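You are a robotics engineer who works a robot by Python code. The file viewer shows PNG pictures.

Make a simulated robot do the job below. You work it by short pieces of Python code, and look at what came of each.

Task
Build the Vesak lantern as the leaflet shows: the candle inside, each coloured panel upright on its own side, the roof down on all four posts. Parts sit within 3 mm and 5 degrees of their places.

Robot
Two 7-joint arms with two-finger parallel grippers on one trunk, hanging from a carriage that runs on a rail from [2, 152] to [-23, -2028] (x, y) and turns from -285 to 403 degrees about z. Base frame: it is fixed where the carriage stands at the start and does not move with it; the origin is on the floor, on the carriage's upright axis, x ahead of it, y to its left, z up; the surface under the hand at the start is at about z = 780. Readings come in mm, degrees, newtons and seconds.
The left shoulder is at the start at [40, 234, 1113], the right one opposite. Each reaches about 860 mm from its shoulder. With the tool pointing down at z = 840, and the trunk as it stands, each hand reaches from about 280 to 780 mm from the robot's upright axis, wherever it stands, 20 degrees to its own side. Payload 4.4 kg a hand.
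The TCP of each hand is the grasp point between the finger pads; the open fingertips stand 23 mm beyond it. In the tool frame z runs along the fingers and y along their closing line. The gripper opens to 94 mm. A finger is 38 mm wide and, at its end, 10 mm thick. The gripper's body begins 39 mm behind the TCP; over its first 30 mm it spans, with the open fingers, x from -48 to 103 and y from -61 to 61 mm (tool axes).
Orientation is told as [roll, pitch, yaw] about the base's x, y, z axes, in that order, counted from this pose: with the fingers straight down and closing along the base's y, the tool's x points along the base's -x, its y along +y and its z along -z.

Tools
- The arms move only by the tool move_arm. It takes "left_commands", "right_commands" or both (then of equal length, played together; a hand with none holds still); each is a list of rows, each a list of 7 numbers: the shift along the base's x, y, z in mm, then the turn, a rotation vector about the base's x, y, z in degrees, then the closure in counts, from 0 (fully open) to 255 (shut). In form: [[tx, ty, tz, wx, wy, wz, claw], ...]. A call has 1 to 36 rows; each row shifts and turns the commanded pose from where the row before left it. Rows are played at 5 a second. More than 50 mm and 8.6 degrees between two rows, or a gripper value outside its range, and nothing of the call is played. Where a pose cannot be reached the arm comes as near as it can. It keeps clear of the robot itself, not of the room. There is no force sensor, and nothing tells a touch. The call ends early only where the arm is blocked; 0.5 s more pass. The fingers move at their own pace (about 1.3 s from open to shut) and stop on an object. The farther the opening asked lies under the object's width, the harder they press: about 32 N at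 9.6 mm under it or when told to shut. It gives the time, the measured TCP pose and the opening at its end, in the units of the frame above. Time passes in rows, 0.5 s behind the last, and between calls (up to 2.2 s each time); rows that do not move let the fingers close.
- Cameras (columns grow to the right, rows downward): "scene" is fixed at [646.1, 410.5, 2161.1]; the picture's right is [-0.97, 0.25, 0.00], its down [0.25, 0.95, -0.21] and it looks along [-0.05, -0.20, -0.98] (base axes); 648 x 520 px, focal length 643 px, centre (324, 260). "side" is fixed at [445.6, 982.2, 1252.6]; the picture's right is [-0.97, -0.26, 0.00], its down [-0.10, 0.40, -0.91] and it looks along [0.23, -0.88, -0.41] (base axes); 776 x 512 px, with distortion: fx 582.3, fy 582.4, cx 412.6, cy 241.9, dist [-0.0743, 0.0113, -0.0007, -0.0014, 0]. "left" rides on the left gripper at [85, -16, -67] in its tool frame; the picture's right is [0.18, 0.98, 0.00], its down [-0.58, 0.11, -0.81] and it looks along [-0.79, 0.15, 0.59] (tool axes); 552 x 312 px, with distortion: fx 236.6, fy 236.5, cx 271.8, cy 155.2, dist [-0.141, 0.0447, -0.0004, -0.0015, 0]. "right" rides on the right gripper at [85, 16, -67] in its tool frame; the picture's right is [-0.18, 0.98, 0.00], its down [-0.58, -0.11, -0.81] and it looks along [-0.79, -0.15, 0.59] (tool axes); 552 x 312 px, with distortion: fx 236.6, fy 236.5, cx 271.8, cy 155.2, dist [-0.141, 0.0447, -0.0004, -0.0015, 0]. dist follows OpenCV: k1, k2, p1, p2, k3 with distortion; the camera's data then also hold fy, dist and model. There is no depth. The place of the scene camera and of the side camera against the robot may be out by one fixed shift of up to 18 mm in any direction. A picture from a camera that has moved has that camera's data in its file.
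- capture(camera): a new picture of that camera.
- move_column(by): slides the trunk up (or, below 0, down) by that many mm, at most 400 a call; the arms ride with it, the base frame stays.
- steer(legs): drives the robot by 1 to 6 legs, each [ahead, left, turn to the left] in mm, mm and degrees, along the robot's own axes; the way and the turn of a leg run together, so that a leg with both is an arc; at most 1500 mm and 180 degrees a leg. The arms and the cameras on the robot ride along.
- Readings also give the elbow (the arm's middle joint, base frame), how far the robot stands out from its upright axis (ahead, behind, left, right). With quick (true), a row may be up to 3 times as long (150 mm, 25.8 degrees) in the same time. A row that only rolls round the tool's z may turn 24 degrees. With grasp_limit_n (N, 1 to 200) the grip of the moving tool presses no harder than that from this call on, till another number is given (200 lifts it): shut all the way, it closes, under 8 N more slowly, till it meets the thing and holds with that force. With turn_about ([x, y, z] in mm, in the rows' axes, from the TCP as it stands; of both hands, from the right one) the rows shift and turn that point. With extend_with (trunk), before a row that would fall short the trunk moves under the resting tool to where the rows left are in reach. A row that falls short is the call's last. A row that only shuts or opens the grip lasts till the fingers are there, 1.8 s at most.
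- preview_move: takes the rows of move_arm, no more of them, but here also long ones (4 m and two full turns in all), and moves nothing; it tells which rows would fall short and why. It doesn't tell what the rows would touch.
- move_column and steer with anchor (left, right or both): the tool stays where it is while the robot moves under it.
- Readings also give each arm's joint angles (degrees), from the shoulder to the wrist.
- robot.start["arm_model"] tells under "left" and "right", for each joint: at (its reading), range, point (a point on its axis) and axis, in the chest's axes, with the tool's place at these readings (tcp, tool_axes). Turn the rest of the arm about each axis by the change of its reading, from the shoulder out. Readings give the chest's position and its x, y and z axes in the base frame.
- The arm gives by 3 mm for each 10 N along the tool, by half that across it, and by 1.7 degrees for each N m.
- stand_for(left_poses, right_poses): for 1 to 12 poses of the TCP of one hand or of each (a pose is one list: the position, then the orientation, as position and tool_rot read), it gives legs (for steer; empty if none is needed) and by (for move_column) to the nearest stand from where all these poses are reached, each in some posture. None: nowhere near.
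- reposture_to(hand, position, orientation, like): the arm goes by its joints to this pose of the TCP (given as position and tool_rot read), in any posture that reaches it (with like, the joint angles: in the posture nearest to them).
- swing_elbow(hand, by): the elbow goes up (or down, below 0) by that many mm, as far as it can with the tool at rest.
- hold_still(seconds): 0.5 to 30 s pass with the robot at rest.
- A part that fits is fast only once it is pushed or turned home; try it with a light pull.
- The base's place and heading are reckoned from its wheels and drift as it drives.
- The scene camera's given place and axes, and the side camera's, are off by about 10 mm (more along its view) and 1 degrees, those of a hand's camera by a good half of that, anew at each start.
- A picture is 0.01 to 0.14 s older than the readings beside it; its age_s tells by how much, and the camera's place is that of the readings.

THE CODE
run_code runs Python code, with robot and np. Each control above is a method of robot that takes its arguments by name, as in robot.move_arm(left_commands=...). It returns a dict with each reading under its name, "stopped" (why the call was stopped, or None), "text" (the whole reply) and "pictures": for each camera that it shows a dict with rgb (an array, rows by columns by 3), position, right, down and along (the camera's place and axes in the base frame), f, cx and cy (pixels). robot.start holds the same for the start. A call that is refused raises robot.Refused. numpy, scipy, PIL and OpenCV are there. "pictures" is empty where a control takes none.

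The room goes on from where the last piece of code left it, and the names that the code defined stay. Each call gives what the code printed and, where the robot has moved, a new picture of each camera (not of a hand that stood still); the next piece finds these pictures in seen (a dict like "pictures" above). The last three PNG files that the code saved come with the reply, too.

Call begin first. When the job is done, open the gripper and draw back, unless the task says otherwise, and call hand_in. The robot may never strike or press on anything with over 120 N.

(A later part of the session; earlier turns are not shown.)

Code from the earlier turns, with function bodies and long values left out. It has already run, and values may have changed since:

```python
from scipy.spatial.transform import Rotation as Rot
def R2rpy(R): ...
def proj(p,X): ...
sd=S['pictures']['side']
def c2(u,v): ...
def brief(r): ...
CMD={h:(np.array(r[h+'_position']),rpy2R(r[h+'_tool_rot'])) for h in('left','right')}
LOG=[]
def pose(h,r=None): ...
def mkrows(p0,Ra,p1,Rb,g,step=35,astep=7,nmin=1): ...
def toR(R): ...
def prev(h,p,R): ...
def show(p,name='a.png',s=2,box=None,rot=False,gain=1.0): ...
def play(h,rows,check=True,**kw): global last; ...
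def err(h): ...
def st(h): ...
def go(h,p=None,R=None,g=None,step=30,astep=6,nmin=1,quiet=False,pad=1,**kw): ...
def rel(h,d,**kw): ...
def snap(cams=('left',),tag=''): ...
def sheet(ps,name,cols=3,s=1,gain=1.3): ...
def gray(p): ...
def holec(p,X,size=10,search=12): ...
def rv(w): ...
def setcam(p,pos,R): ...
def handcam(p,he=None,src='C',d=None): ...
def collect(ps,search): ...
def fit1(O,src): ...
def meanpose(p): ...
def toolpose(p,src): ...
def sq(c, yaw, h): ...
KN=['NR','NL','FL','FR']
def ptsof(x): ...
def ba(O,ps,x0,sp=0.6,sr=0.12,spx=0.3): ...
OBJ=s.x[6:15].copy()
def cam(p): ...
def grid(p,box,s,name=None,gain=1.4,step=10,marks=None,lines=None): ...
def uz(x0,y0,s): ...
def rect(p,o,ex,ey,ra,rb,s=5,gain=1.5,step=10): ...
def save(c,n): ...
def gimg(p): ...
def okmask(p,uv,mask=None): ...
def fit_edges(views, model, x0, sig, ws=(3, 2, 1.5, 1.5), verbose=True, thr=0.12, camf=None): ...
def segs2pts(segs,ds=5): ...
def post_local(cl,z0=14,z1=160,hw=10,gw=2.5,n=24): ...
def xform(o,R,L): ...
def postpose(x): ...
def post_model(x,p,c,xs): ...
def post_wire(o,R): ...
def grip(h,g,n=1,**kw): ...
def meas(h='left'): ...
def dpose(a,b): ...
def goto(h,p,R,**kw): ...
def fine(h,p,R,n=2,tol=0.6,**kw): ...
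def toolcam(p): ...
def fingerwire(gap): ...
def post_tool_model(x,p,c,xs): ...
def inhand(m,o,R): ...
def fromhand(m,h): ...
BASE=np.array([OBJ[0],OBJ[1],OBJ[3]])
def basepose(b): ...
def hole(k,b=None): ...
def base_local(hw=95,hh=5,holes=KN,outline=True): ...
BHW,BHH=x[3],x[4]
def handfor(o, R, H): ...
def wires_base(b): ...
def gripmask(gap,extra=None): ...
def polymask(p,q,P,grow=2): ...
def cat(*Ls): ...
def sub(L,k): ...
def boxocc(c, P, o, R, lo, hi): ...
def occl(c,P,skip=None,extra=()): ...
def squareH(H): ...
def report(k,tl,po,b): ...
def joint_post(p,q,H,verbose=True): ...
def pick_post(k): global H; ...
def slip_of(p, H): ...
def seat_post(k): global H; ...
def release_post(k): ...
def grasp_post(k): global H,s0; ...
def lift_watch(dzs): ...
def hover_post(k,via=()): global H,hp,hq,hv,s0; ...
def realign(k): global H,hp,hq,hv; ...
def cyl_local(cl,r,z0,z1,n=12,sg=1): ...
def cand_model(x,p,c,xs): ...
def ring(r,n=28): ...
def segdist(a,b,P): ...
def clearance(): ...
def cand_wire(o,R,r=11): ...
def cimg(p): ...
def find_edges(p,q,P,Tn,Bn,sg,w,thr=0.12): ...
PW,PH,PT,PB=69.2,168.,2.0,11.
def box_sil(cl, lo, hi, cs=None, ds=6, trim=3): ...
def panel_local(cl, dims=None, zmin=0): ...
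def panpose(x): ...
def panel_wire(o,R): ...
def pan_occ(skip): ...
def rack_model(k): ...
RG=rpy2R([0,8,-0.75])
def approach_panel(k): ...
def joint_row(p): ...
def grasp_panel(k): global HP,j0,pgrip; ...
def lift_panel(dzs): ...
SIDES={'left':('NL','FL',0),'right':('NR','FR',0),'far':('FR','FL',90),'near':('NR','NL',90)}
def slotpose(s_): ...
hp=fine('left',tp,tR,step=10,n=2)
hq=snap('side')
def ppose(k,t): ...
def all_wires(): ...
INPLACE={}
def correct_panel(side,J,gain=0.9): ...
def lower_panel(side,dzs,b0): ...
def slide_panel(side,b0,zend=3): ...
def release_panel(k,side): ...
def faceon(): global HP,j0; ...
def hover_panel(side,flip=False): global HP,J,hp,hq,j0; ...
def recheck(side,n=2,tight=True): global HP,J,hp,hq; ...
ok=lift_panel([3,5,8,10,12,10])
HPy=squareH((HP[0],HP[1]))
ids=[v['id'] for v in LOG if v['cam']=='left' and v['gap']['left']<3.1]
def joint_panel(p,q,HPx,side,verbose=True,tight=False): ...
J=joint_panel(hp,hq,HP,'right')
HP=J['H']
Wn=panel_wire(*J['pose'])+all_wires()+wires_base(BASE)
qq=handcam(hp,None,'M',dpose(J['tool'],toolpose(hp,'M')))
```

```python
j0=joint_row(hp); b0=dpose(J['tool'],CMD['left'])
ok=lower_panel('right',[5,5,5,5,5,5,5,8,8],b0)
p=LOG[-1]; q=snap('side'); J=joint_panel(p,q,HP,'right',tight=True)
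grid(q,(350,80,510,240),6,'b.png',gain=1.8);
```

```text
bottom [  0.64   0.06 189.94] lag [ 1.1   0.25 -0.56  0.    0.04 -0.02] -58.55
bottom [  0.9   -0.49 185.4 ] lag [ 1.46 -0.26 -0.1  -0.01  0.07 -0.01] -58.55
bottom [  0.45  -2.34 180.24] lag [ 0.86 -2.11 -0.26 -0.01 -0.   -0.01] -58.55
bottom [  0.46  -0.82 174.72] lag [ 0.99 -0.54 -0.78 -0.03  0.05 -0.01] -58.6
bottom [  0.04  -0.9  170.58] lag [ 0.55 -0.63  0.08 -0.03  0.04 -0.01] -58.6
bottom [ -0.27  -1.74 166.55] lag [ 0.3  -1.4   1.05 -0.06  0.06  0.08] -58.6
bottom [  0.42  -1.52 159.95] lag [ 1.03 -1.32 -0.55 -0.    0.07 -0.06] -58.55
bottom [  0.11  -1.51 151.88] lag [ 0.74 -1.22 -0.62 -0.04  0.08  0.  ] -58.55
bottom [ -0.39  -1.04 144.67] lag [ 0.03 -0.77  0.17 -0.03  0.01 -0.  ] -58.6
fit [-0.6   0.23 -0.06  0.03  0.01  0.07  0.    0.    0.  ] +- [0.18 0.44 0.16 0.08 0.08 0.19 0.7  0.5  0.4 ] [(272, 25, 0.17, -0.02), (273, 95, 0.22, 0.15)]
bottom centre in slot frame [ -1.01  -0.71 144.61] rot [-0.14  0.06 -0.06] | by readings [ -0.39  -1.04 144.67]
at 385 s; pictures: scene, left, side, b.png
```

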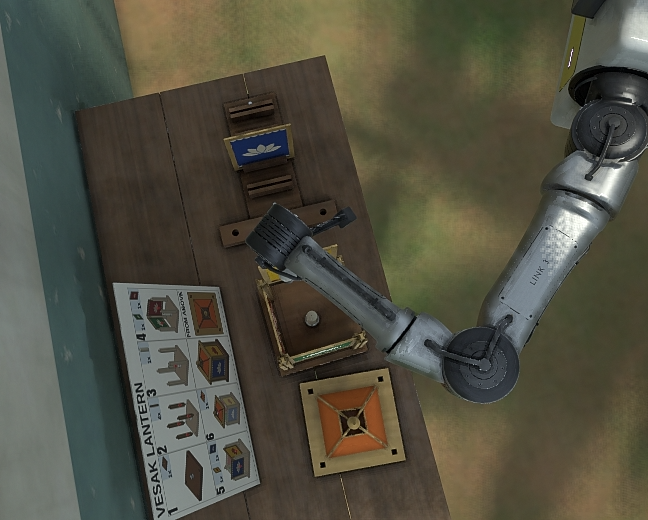

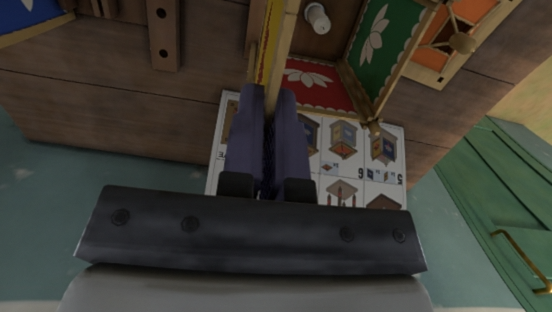

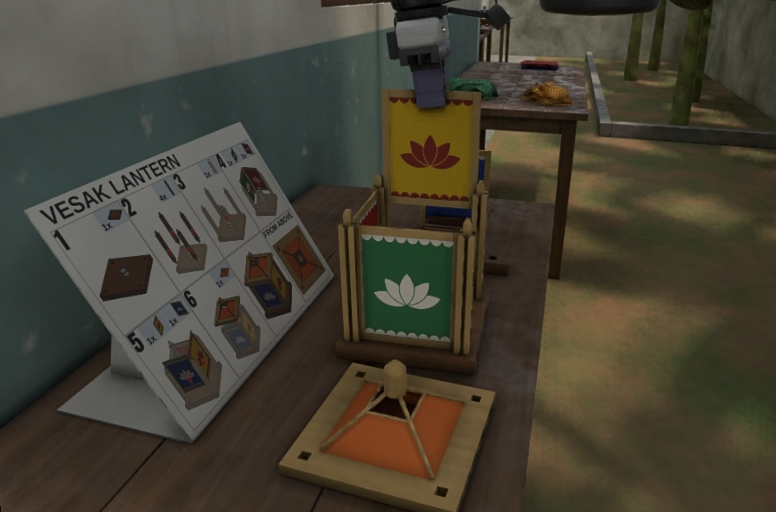

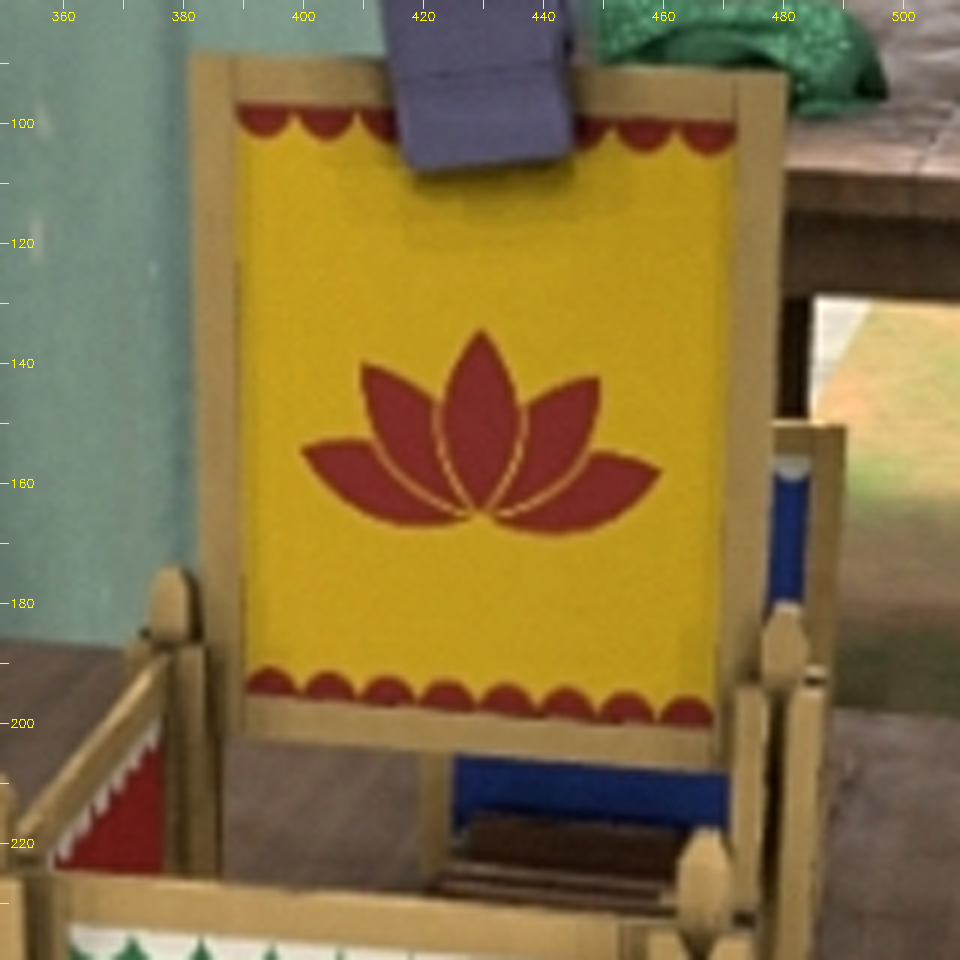

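```python
b0[2]-=0.3
ok=slide_panel('right',b0,zend=4)
if ok: lower_panel('right',[3,2,2],b0)
q=snap('side'); grid(q,(320,150,500,330),5,'b.png',gain=1.8);
```

```text
z 144.7 mid [-0.32 -0.79] rot [-0.17  0.05 -0.14] lag 0.5 -58.6
z 132.8 mid [ 0.43 -0.24] rot [-0.16  0.09 -0.13] lag 0.6 -58.55
z 120.3 mid [0.54 0.41] rot [-0.16  0.08 -0.14] lag 0.1 -58.55
z 108.1 mid [ 1.21 -0.79] rot [-0.13  0.09 -0.2 ] lag -0.1 -58.55
z 97.4 mid [-0.48 -0.  ] rot [ 0.34 -0.05 -0.11] lag 1.2 -58.55
z 84.3 mid [0.11 0.25] rot [ 0.29 -0.06 -0.14] lag 0.1 -58.55
z 72.5 mid [-1.06 -0.35] rot [-0.17  0.05  0.03] lag 0.3 -58.55
z 59.9 mid [-0.3 -0.2] rot [-0.21  0.1  -0.08] lag -0.3 -58.6
z 48.0 mid [-0.3  -0.21] rot [-0.15  0.04 -0.06] lag -0.2 -58.55
z 35.7 mid [-1.05  0.17] rot [-0.14  0.03 -0.08] lag -0.5 -58.55
z 23.5 mid [-0.26  0.09] rot [ 0.16 -0.03  0.19] lag -0.7 -58.55
z 12.9 mid [-0.25  0.45] rot [0.18 0.02 0.19] lag 0.7 -58.55
z 4.8 mid [ 0.09 -0.16] rot [0.1 0.  0.2] lag 0.8 -58.55
bottom [0.48 1.29 1.65] lag [0.38 0.62 0.65 0.09 0.12 0.16] -58.5
bottom [0.78 0.7  0.08] lag [ 0.65 -0.2   1.08  0.17  0.11  0.14] -58.5
bottom [ 0.69  0.19 -1.08] lag [ 0.59 -0.55  1.92  0.11  0.11  0.16] -58.55
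at 401 s; pictures: scene, left, side, b.png
```

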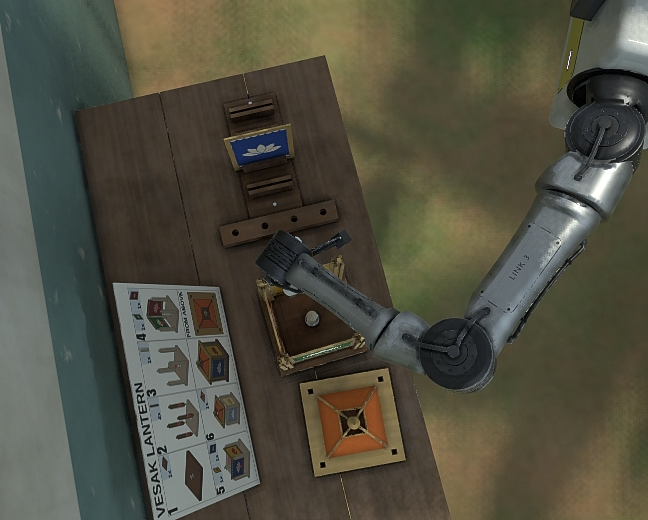

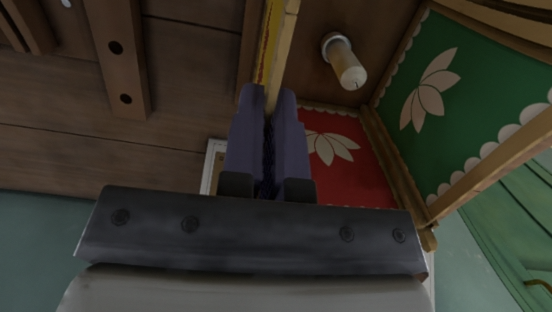

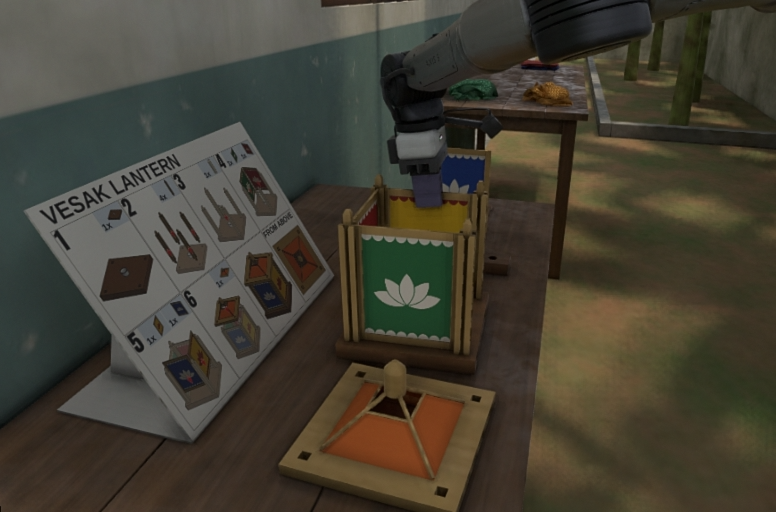

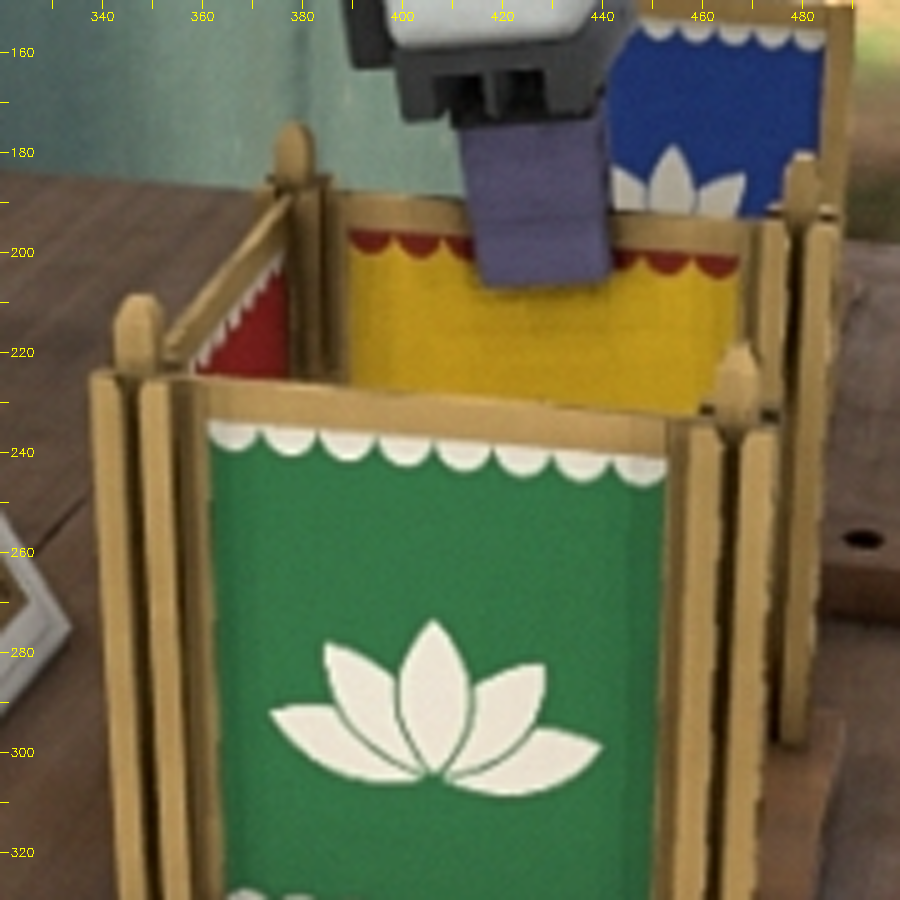

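```python
rel('left',[0,0,1],quiet=True); release_panel('yellow','right')
goto('left',[630,-60,1050],RG)
p=approach_panel('blue'); st('left')
```

```text
gap 8.2
gap 31.6
at [ 634.6 -102.4  957.5] [ 0.29  8.13 -0.41] off [-0.49  0.57 -0.51  0.28  0.13  0.3 ] n 2 J [ 72  33 -87  71  85 -81  67] gap 31.6
left cmd [ 634.3 -100.3  957.3] [ 0.4  8.2 -0.3] err [ 0.  -1.5  0.5 -0.2 -0.2  0.1] gap 31.6 J [ 72  33 -87  71  85 -81  67] elb [ 512  179 1189] cz 1295.8
at 411 s; pictures: scene, left, side, a.png
```

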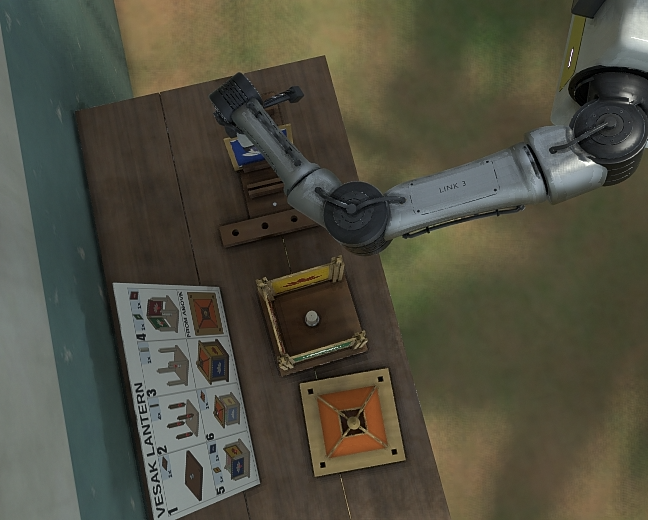

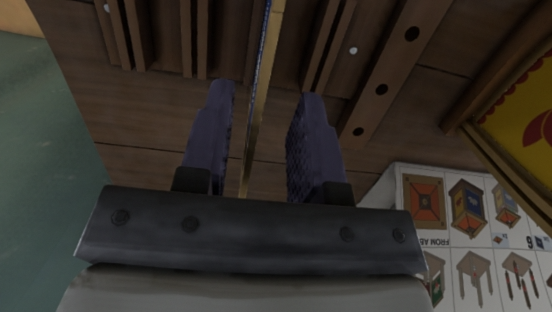

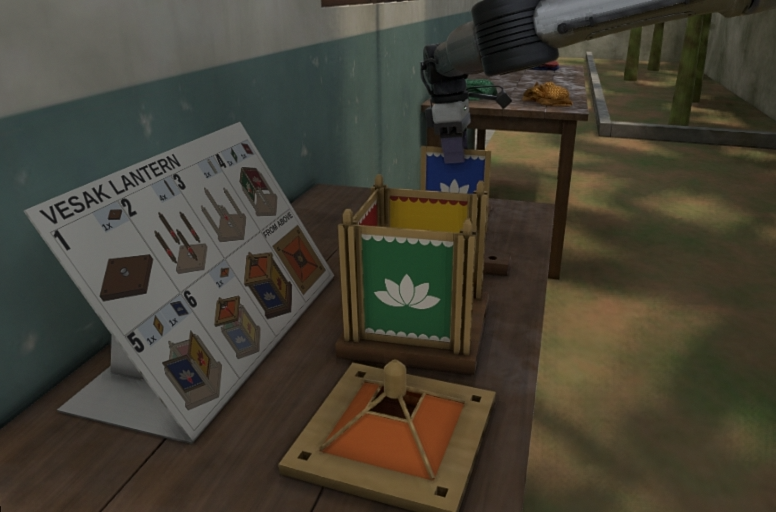

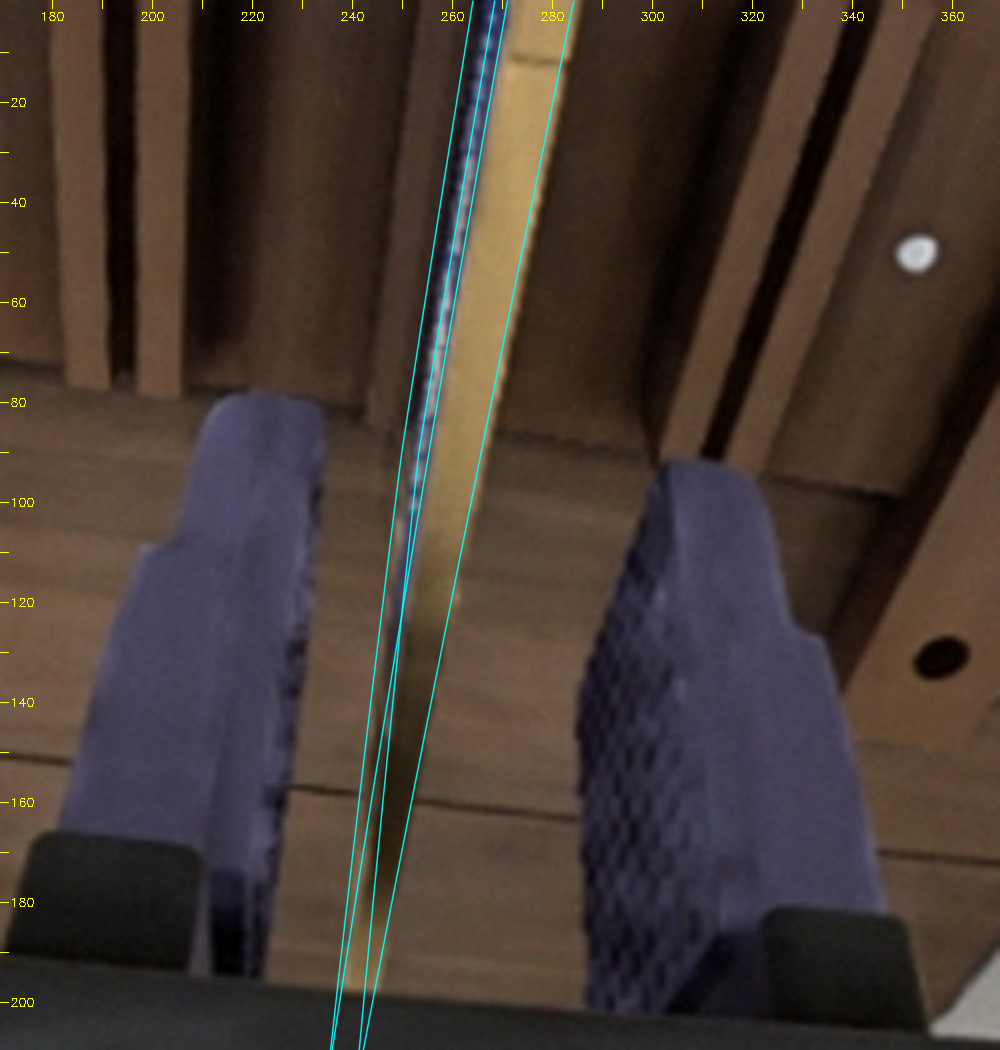

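```python
grasp_panel('blue'); ok=lift_panel([3,5,8,10,12,10]); assert ok
faceon()
o,R=slotpose('near'); R=R@rv([0,0,180])
tp,tR=handfor(o+[0,0,220],R,HP); goto('left',tp,tR,step=25,astep=5); st('left')
tp,tR=handfor(o+[0,0,196],R,HP); hp=fine('left',tp,tR,step=10,n=2); hq=snap('side'); print(joint_row(hp))
J=joint_panel(hp,hq,HP,'near',tight=True); recheck('near',n=3)
Wn=panel_wire(*J['pose'])+all_wires()+wires_base(BASE)
qq=handcam(hp,None,'M',dpose(J['tool'],toolpose(hp,'M')))
save(np.hstack([grid(hp,(230,0,310,110),8,gain=1.8),grid(hp,(230,0,310,110),8,lines=[proj(qq,L) for L in Wn],gain=1.8)]),'a.png')
save(np.hstack([grid(hq,(440,130,510,250),8,gain=1.8),grid(hq,(440,130,510,250),8,lines=[proj(cam(hq),L) for L in Wn],gain=1.8)]),'b.png')
```

```text
gap 18.1
gap 12.6
gap 7.3
gap 3.1
[ 635.01 -102.94  957.75] [-0.14  8.24 -1.13]
[-24.39   0.   167.99]
(np.float64(-58.8), np.float64(-3.32))
z 960.0 [-0.15 -0.38 -0.75 -0.01 -0.04  0.02] (np.float64(-58.85), np.float64(-3.19))
z 964.7 [-0.1  -0.35 -1.04  0.   -0.01  0.03] (np.float64(-58.85), np.float64(-3.13))
z 973.4 [-1.04  0.03 -0.39  0.02  0.01 -0.  ] (np.float64(-58.85), np.float64(-3.33))
z 982.8 [-0.21  0.42 -0.92 -0.11 -0.03  0.06] (np.float64(-58.85), np.float64(-3.3))
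z 994.9 [-0.65 -0.03 -0.85 -0.   -0.04  0.02] (np.float64(-58.85), np.float64(-3.07))
z 1005.6 [ 0.17 -0.93 -0.14 -0.11 -0.06  0.05] (np.float64(-58.85), np.float64(-2.96))
[-24.39   0.   167.99] (np.float64(-58.9), np.float64(-2.42))
fit [-1.31 -0.07 -0.09 -0.02  0.03  0.    0.11 -1.31 -0.15] +- [0.58 0.31 0.38 0.08 0.1  0.09 0.56 0.4  0.14] [(301, 6, 0.19, -0.08), (302, 120, 0.14, 0.06)]
bottom centre in slot frame [ -1.41  52.28 218.81] rot [ 0.11 -0.09 -0.37] | by readings [ -0.    52.37 218.9 ]
[-25.09   0.   169.21] (np.float64(-58.65), np.float64(-2.39))
left cmd [ 544.1  271.  1192.7] [ -0.1   8.6 -88.1] err [-0.  -4.3  2.4  0.1  0.5 -0. ] gap 3.1 J [  80   92  -71  120   91 -106  -31] elb [ 353  502 1307] cz 1296.9
at [ 544.8  270.3 1168.3] [ -0.08   8.08 -88.27] off [ 0.25  1.6  -0.8  -0.31  0.07 -0.04] n 2 J [  78   94  -73  121   89 -101  -31] gap 3.1
(np.float64(-58.55), np.float64(-2.53))
fit [ 0.71 -0.17  0.16 -0.04 -0.06  0.02  0.    0.    0.  ] +- [0.21 0.46 0.3  0.1  0.06 0.08 0.7  0.5  0.4 ] [(305, 34, 0.11, 0.05), (306, 52, 0.18, -0.06)]
bottom centre in slot frame [  0.35  -0.95 195.36] rot [ 0.02  0.35 -0.02] | by readings [  0.66  -0.08 195.2 ]
bottom centre in slot frame [  0.89  -0.07 195.78] rot [-0.23 -0.16 -0.11] | by readings [  0.98   0.67 196.13]
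bottom centre in slot frame [ -0.75  -0.7  194.99] rot [-0.15 -0.09 -0.09] | by readings [ -0.5    0.2  194.68]
bottom centre in slot frame [ -0.72  -0.68 195.67] rot [-0.02  0.3   0.39] | by readings [ -0.52  -0.68 196.15]
at 434 s; pictures: scene, left, side, a.png, b.png
```

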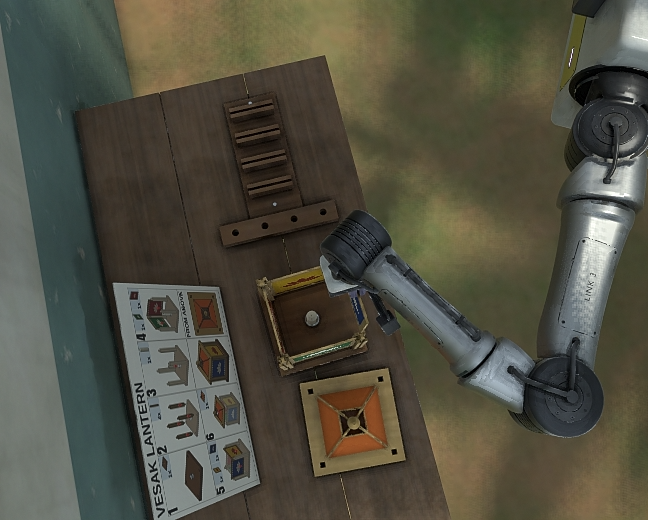

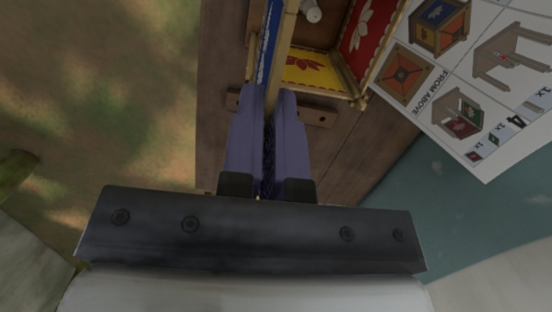

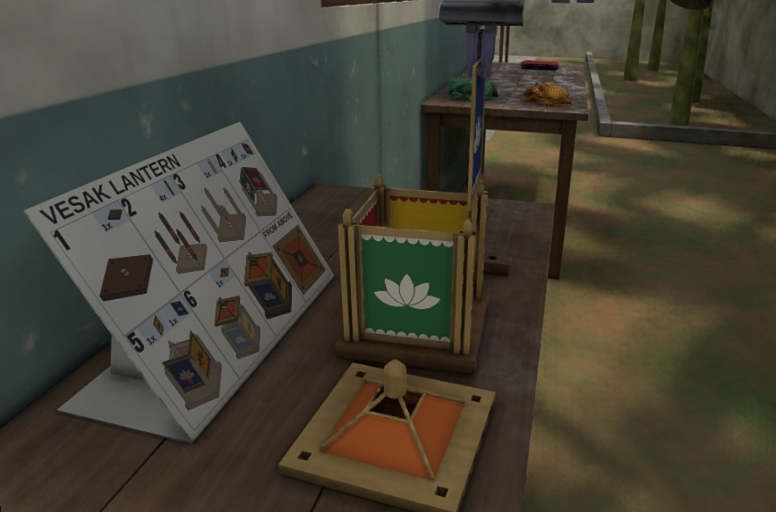

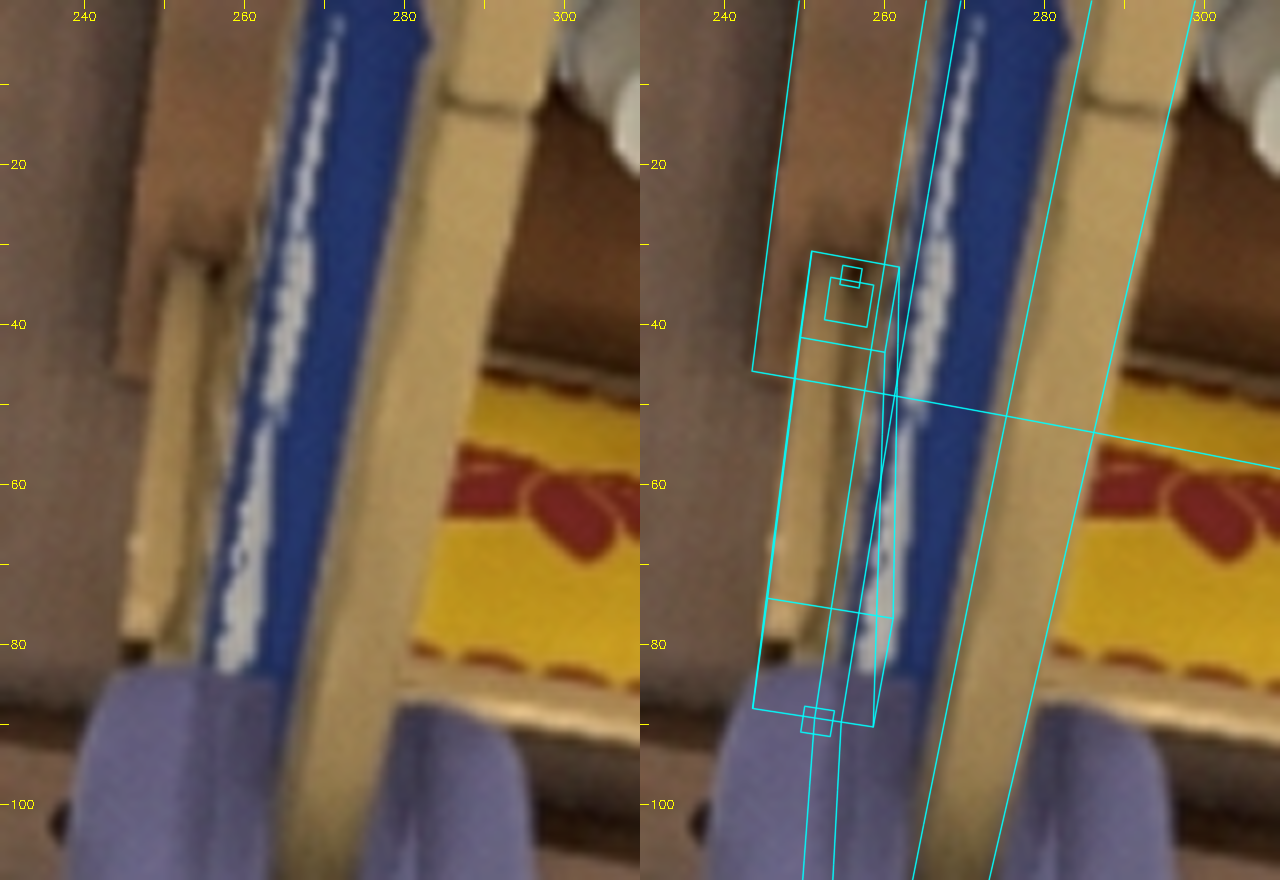

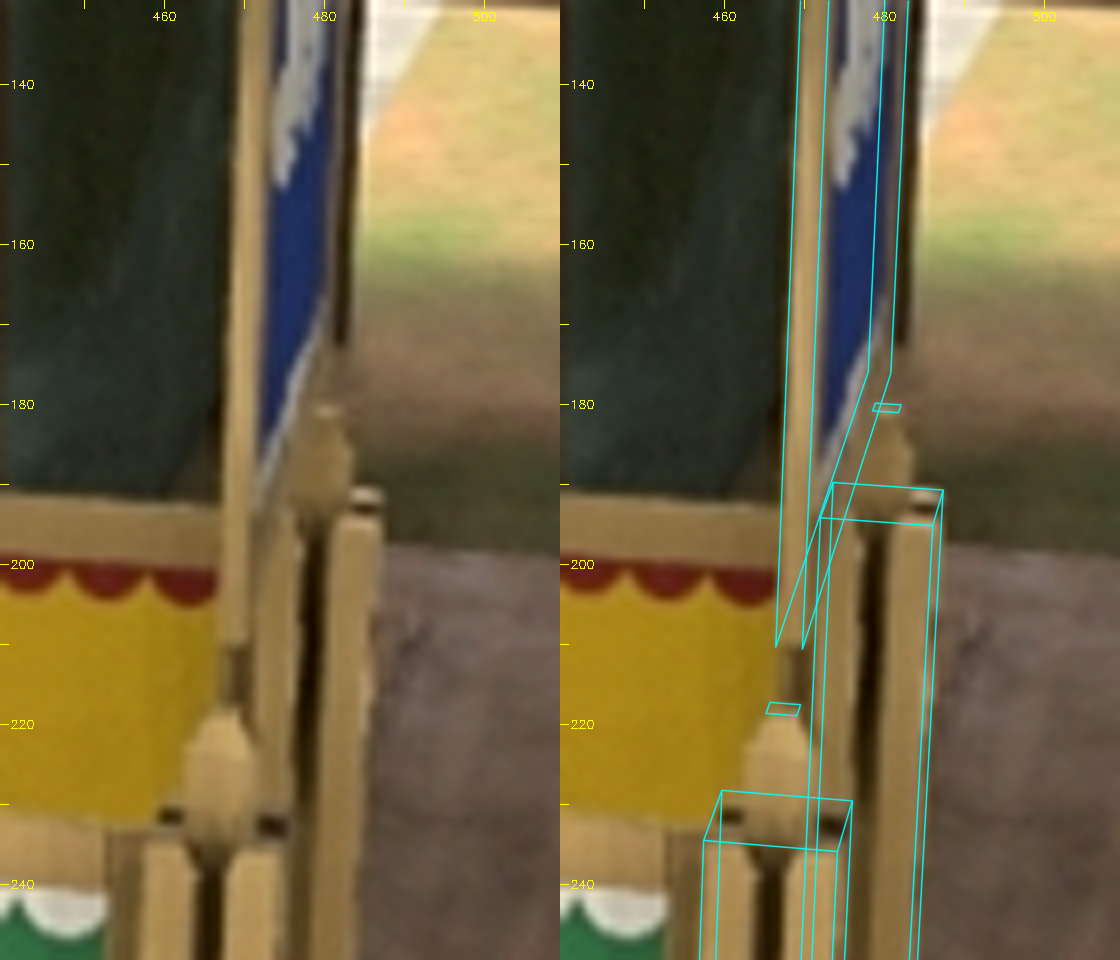

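```python
j0=joint_row(hp); b0=dpose(J['tool'],CMD['left'])
rel('left',slotpose('near')[1]@[0.4,0.3,0],quiet=True)
ok=lower_panel('near',[5,5,5,5,5,5,5,8,8],b0)
p=LOG[-1]; q=snap('side'); J=joint_panel(p,q,HP,'near',tight=True)
save(np.hstack([grid(q,(430,100,510,260),6,gain=1.8),grid(p,(220,0,340,160),6,gain=1.8)]),'b.png')
```

```text
bottom [  0.32   0.13 189.23] lag [-0.49  0.69 -1.43 -0.02  0.01 -0.07] -58.6
bottom [ -0.8    0.5  185.69] lag [-0.58 -0.58  0.03  0.03  0.1  -0.05] -58.6
bottom [ -1.63   0.47 180.71] lag [-0.71 -1.19  0.04 -0.05  0.04 -0.06] -58.55
bottom [ -0.18   0.5  173.82] lag [-0.6   0.08 -1.85  0.01  0.09 -0.07] -58.55
bottom [  0.08   0.03 169.07] lag [-0.29  0.45 -1.6  -0.02  0.05 -0.07] -58.55
bottom [ -0.91   0.56 165.21] lag [-0.79 -0.59 -0.46 -0.01  0.05 -0.07] -58.6
bottom [  0.24   0.18 161.04] lag [-0.47  0.63  0.37 -0.03  0.04 -0.06] -58.6
bottom [ -0.26   0.1  151.86] lag [-0.26 -0.   -0.8   0.02  0.07 -0.06] -58.65
bottom [  0.05  -0.12 144.57] lag [-0.15  0.33 -0.1   0.01  0.04 -0.08] -58.6
fit [-0.32 -0.01 -0.3  -0.03  0.04  0.33  0.    0.    0.  ] +- [0.28 0.34 0.59 0.1  0.09 0.16 0.7  0.5  0.4 ] [(321, 25, 0.15, -0.03), (322, 26, 0.12, -0.03)]
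bottom centre in slot frame [ -0.05   0.3  144.27] rot [0.06 0.33 0.64] | by readings [  0.05  -0.12 144.57]
at 442 s; pictures: scene, left, side, b.png
```

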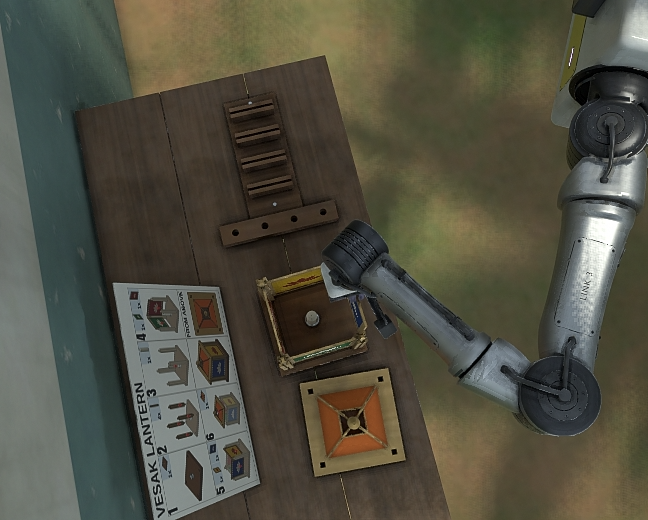

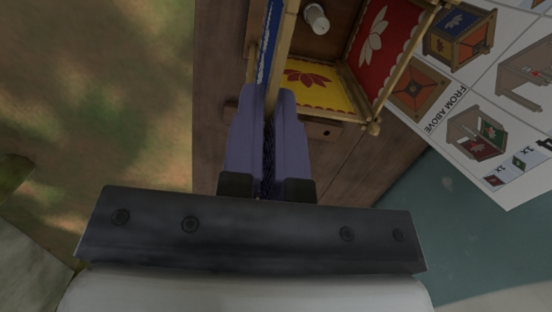

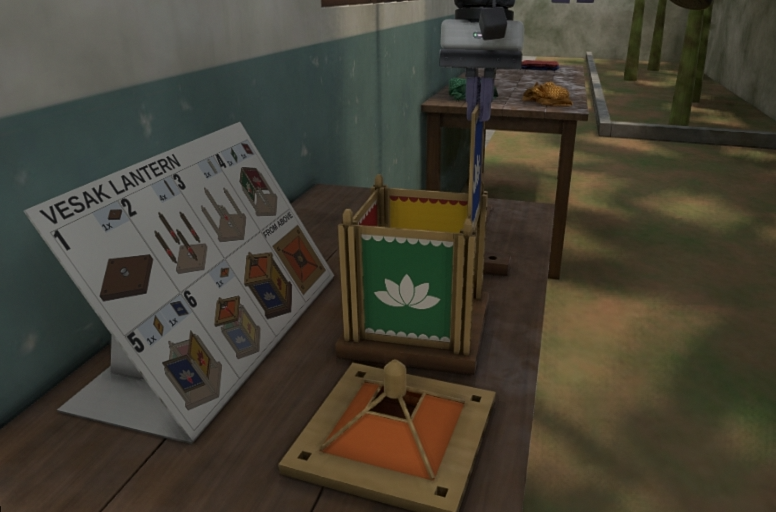

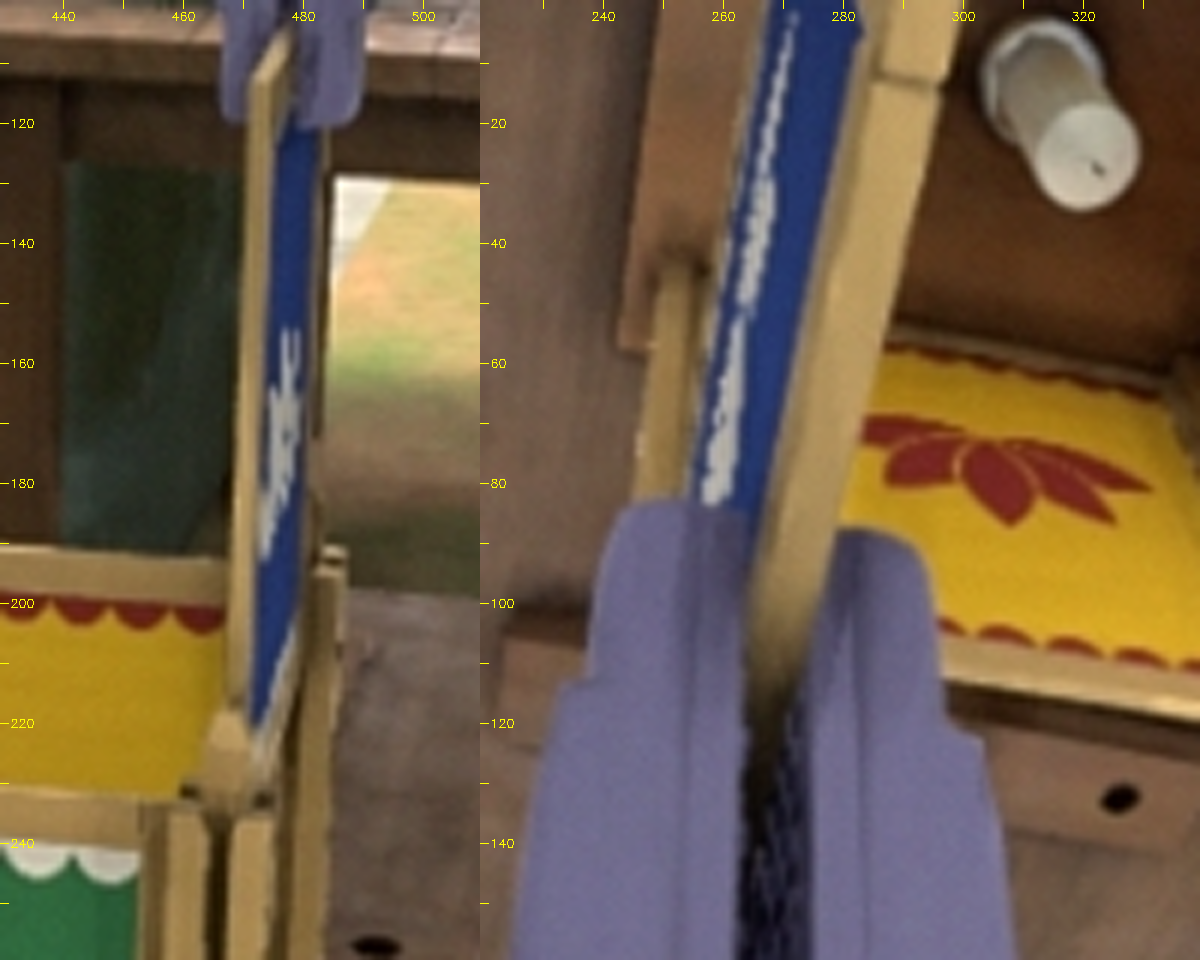

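```python
b0[2]-=0.6
ok=slide_panel('near',b0,zend=4)
if ok: lower_panel('near',[3,2,2],b0)
q=snap('side'); grid(q,(320,150,500,330),5,'b.png',gain=1.8);
```

```text
z 144.6 mid [ 0.48 -0.16] rot [0.02 0.29 0.31] lag 0.5 -58.65
z 132.6 mid [-0.81  0.6 ] rot [0.03 0.32 0.33] lag 0.5 -58.65
z 119.6 mid [0.12 0.56] rot [0.03 0.3  0.3 ] lag -0.4 -58.65
z 109.3 mid [0.22 0.13] rot [-0.15 -0.15 -0.11] lag 1.2 -58.65
z 95.6 mid [-0.13  1.55] rot [-0.11 -0.09 -0.15] lag -0.5 -58.7
z 85.7 mid [1.42 0.57] rot [-0.09 -0.15 -0.16] lag 1.6 -58.7
z 72.1 mid [0.39 0.63] rot [ 0.36 -0.26 -0.14] lag 0.0 -58.65
z 59.5 mid [-0.89  1.08] rot [ 0.39 -0.24 -0.12] lag -0.6 -58.65
z 47.0 mid [0.55 0.34] rot [-0.11 -0.13  0.36] lag -1.1 -58.65
z 36.4 mid [ 0.15 -0.23] rot [-0.1  -0.13  0.36] lag 0.3 -58.65
z 24.0 mid [-0.21 -0.1 ] rot [-0.06  0.28  0.08] lag -0.1 -58.65
z 12.7 mid [ 0.65 -0.64] rot [0.01 0.23 0.09] lag 0.6 -58.65
z 3.6 mid [0.26 0.17] rot [0.   0.27 0.07] lag -0.4 -58.5
bottom [-1.58 -0.26  1.59] lag [-1.46 -0.51  0.59 -0.08  0.08  0.05] -58.5
bottom [-1.37  0.23  0.06] lag [-2.   -0.39  1.06 -0.06  0.07  0.01] -58.5
bottom [-0.82 -0.54 -1.09] lag [-1.15  0.07  1.91 -0.02  0.1   0.02] -58.45
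at 457 s; pictures: scene, left, side, b.png
```

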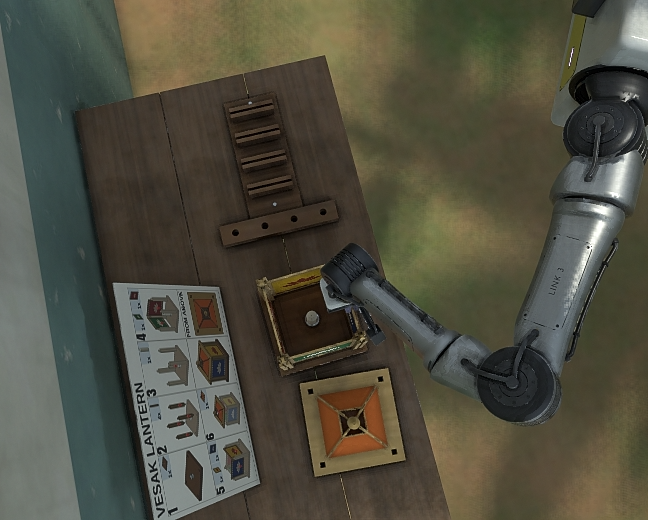

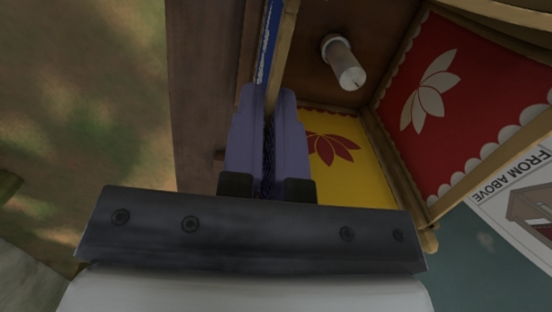

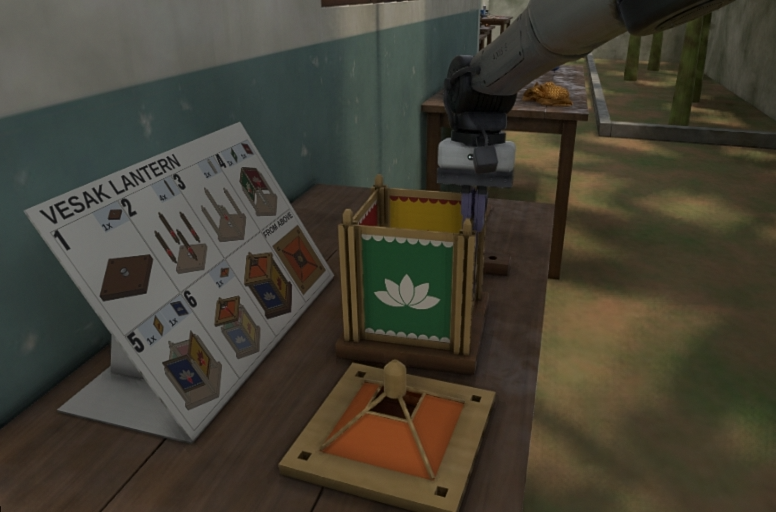

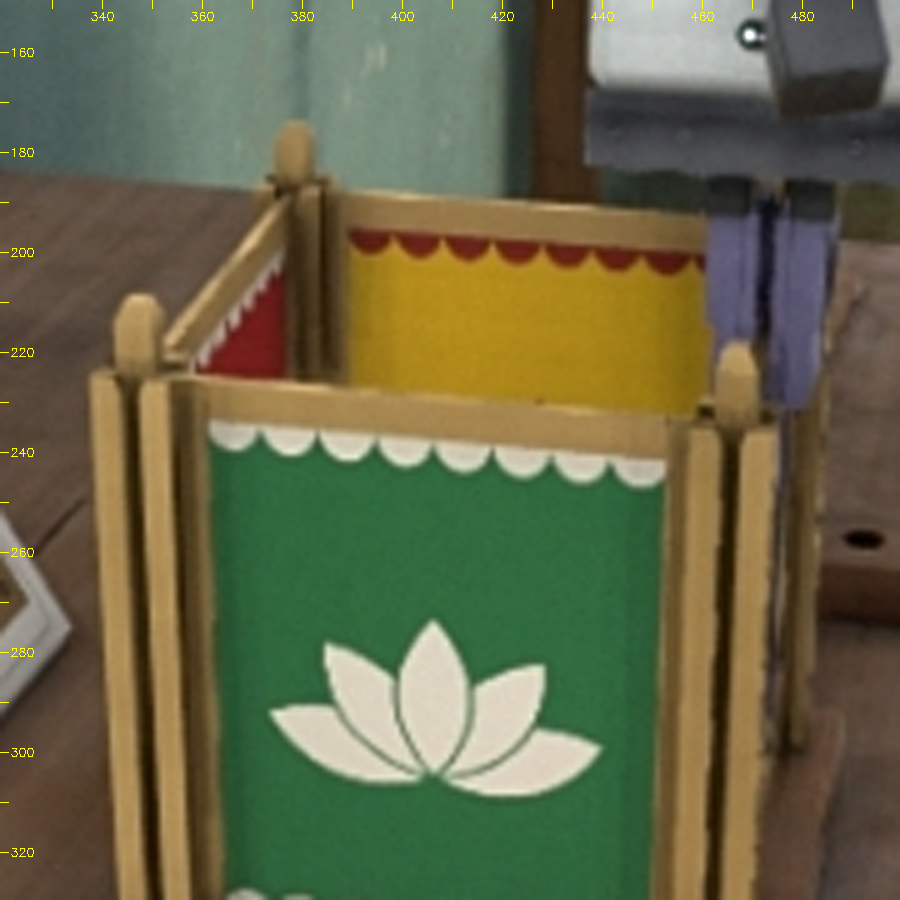

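```python
rel('left',[0,0,1],quiet=True); release_panel('blue','near')
grip('left',0)
TV=[]
for p_,r_ in [([600,330,1110],[0,20,-88]),([580,300,1130],[0,20,-40]),([570,280,1130],[0,20,0])]:
    goto('left',p_,r_); TV.append(snap())
RV=[]
goto('left',[540,480,1080],[0,10,0])
for p_,r_ in [([540,500,980],[0,15,0]),([500,505,930],[0,0,0]),([470,505,890],[0,-15,0])]:
    goto('left',p_,r_); RV.append(snap()); clearance()
qs=snap(('side','scene'))
sheet(TV+RV,'a.png',cols=2,s=1.5)
RO=np.array([OBJ[4],OBJ[5],0])
a=rect(RV[2],RO,[0,1,0],[0,0,1],(-40,40),(830,900),s=9)
b=rect(sd,RO,[1,.28,0],[0,0,1],(-40,40),(830,900),s=9)
save(np.hstack([a,b]),'b.png')
```

```text
gap 8.2
gap 31.3
gap 93.9
clear [forearm,elbow,wrist,body,camera] {'FL': [204, 452, 184, 123, 207], 'NR': [306, 441, 286, 243, 265], 'NL': [183, 359, 163, 98, 123], 'FR': [318, 519, 298, 253, 313]}
clear [forearm,elbow,wrist,body,camera] {'FL': [232, 487, 212, 161, 248], 'NR': [295, 472, 275, 246, 275], 'NL': [164, 392, 144, 94, 135], 'FR': [340, 554, 320, 278, 345]}
clear [forearm,elbow,wrist,body,camera] {'FL': [271, 491, 251, 197, 284], 'NR': [298, 475, 278, 247, 289], 'NL': [167, 394, 147, 99, 160], 'FR': [369, 558, 349, 301, 372]}
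at 474 s; pictures: scene, left, side, a.png, b.png
```

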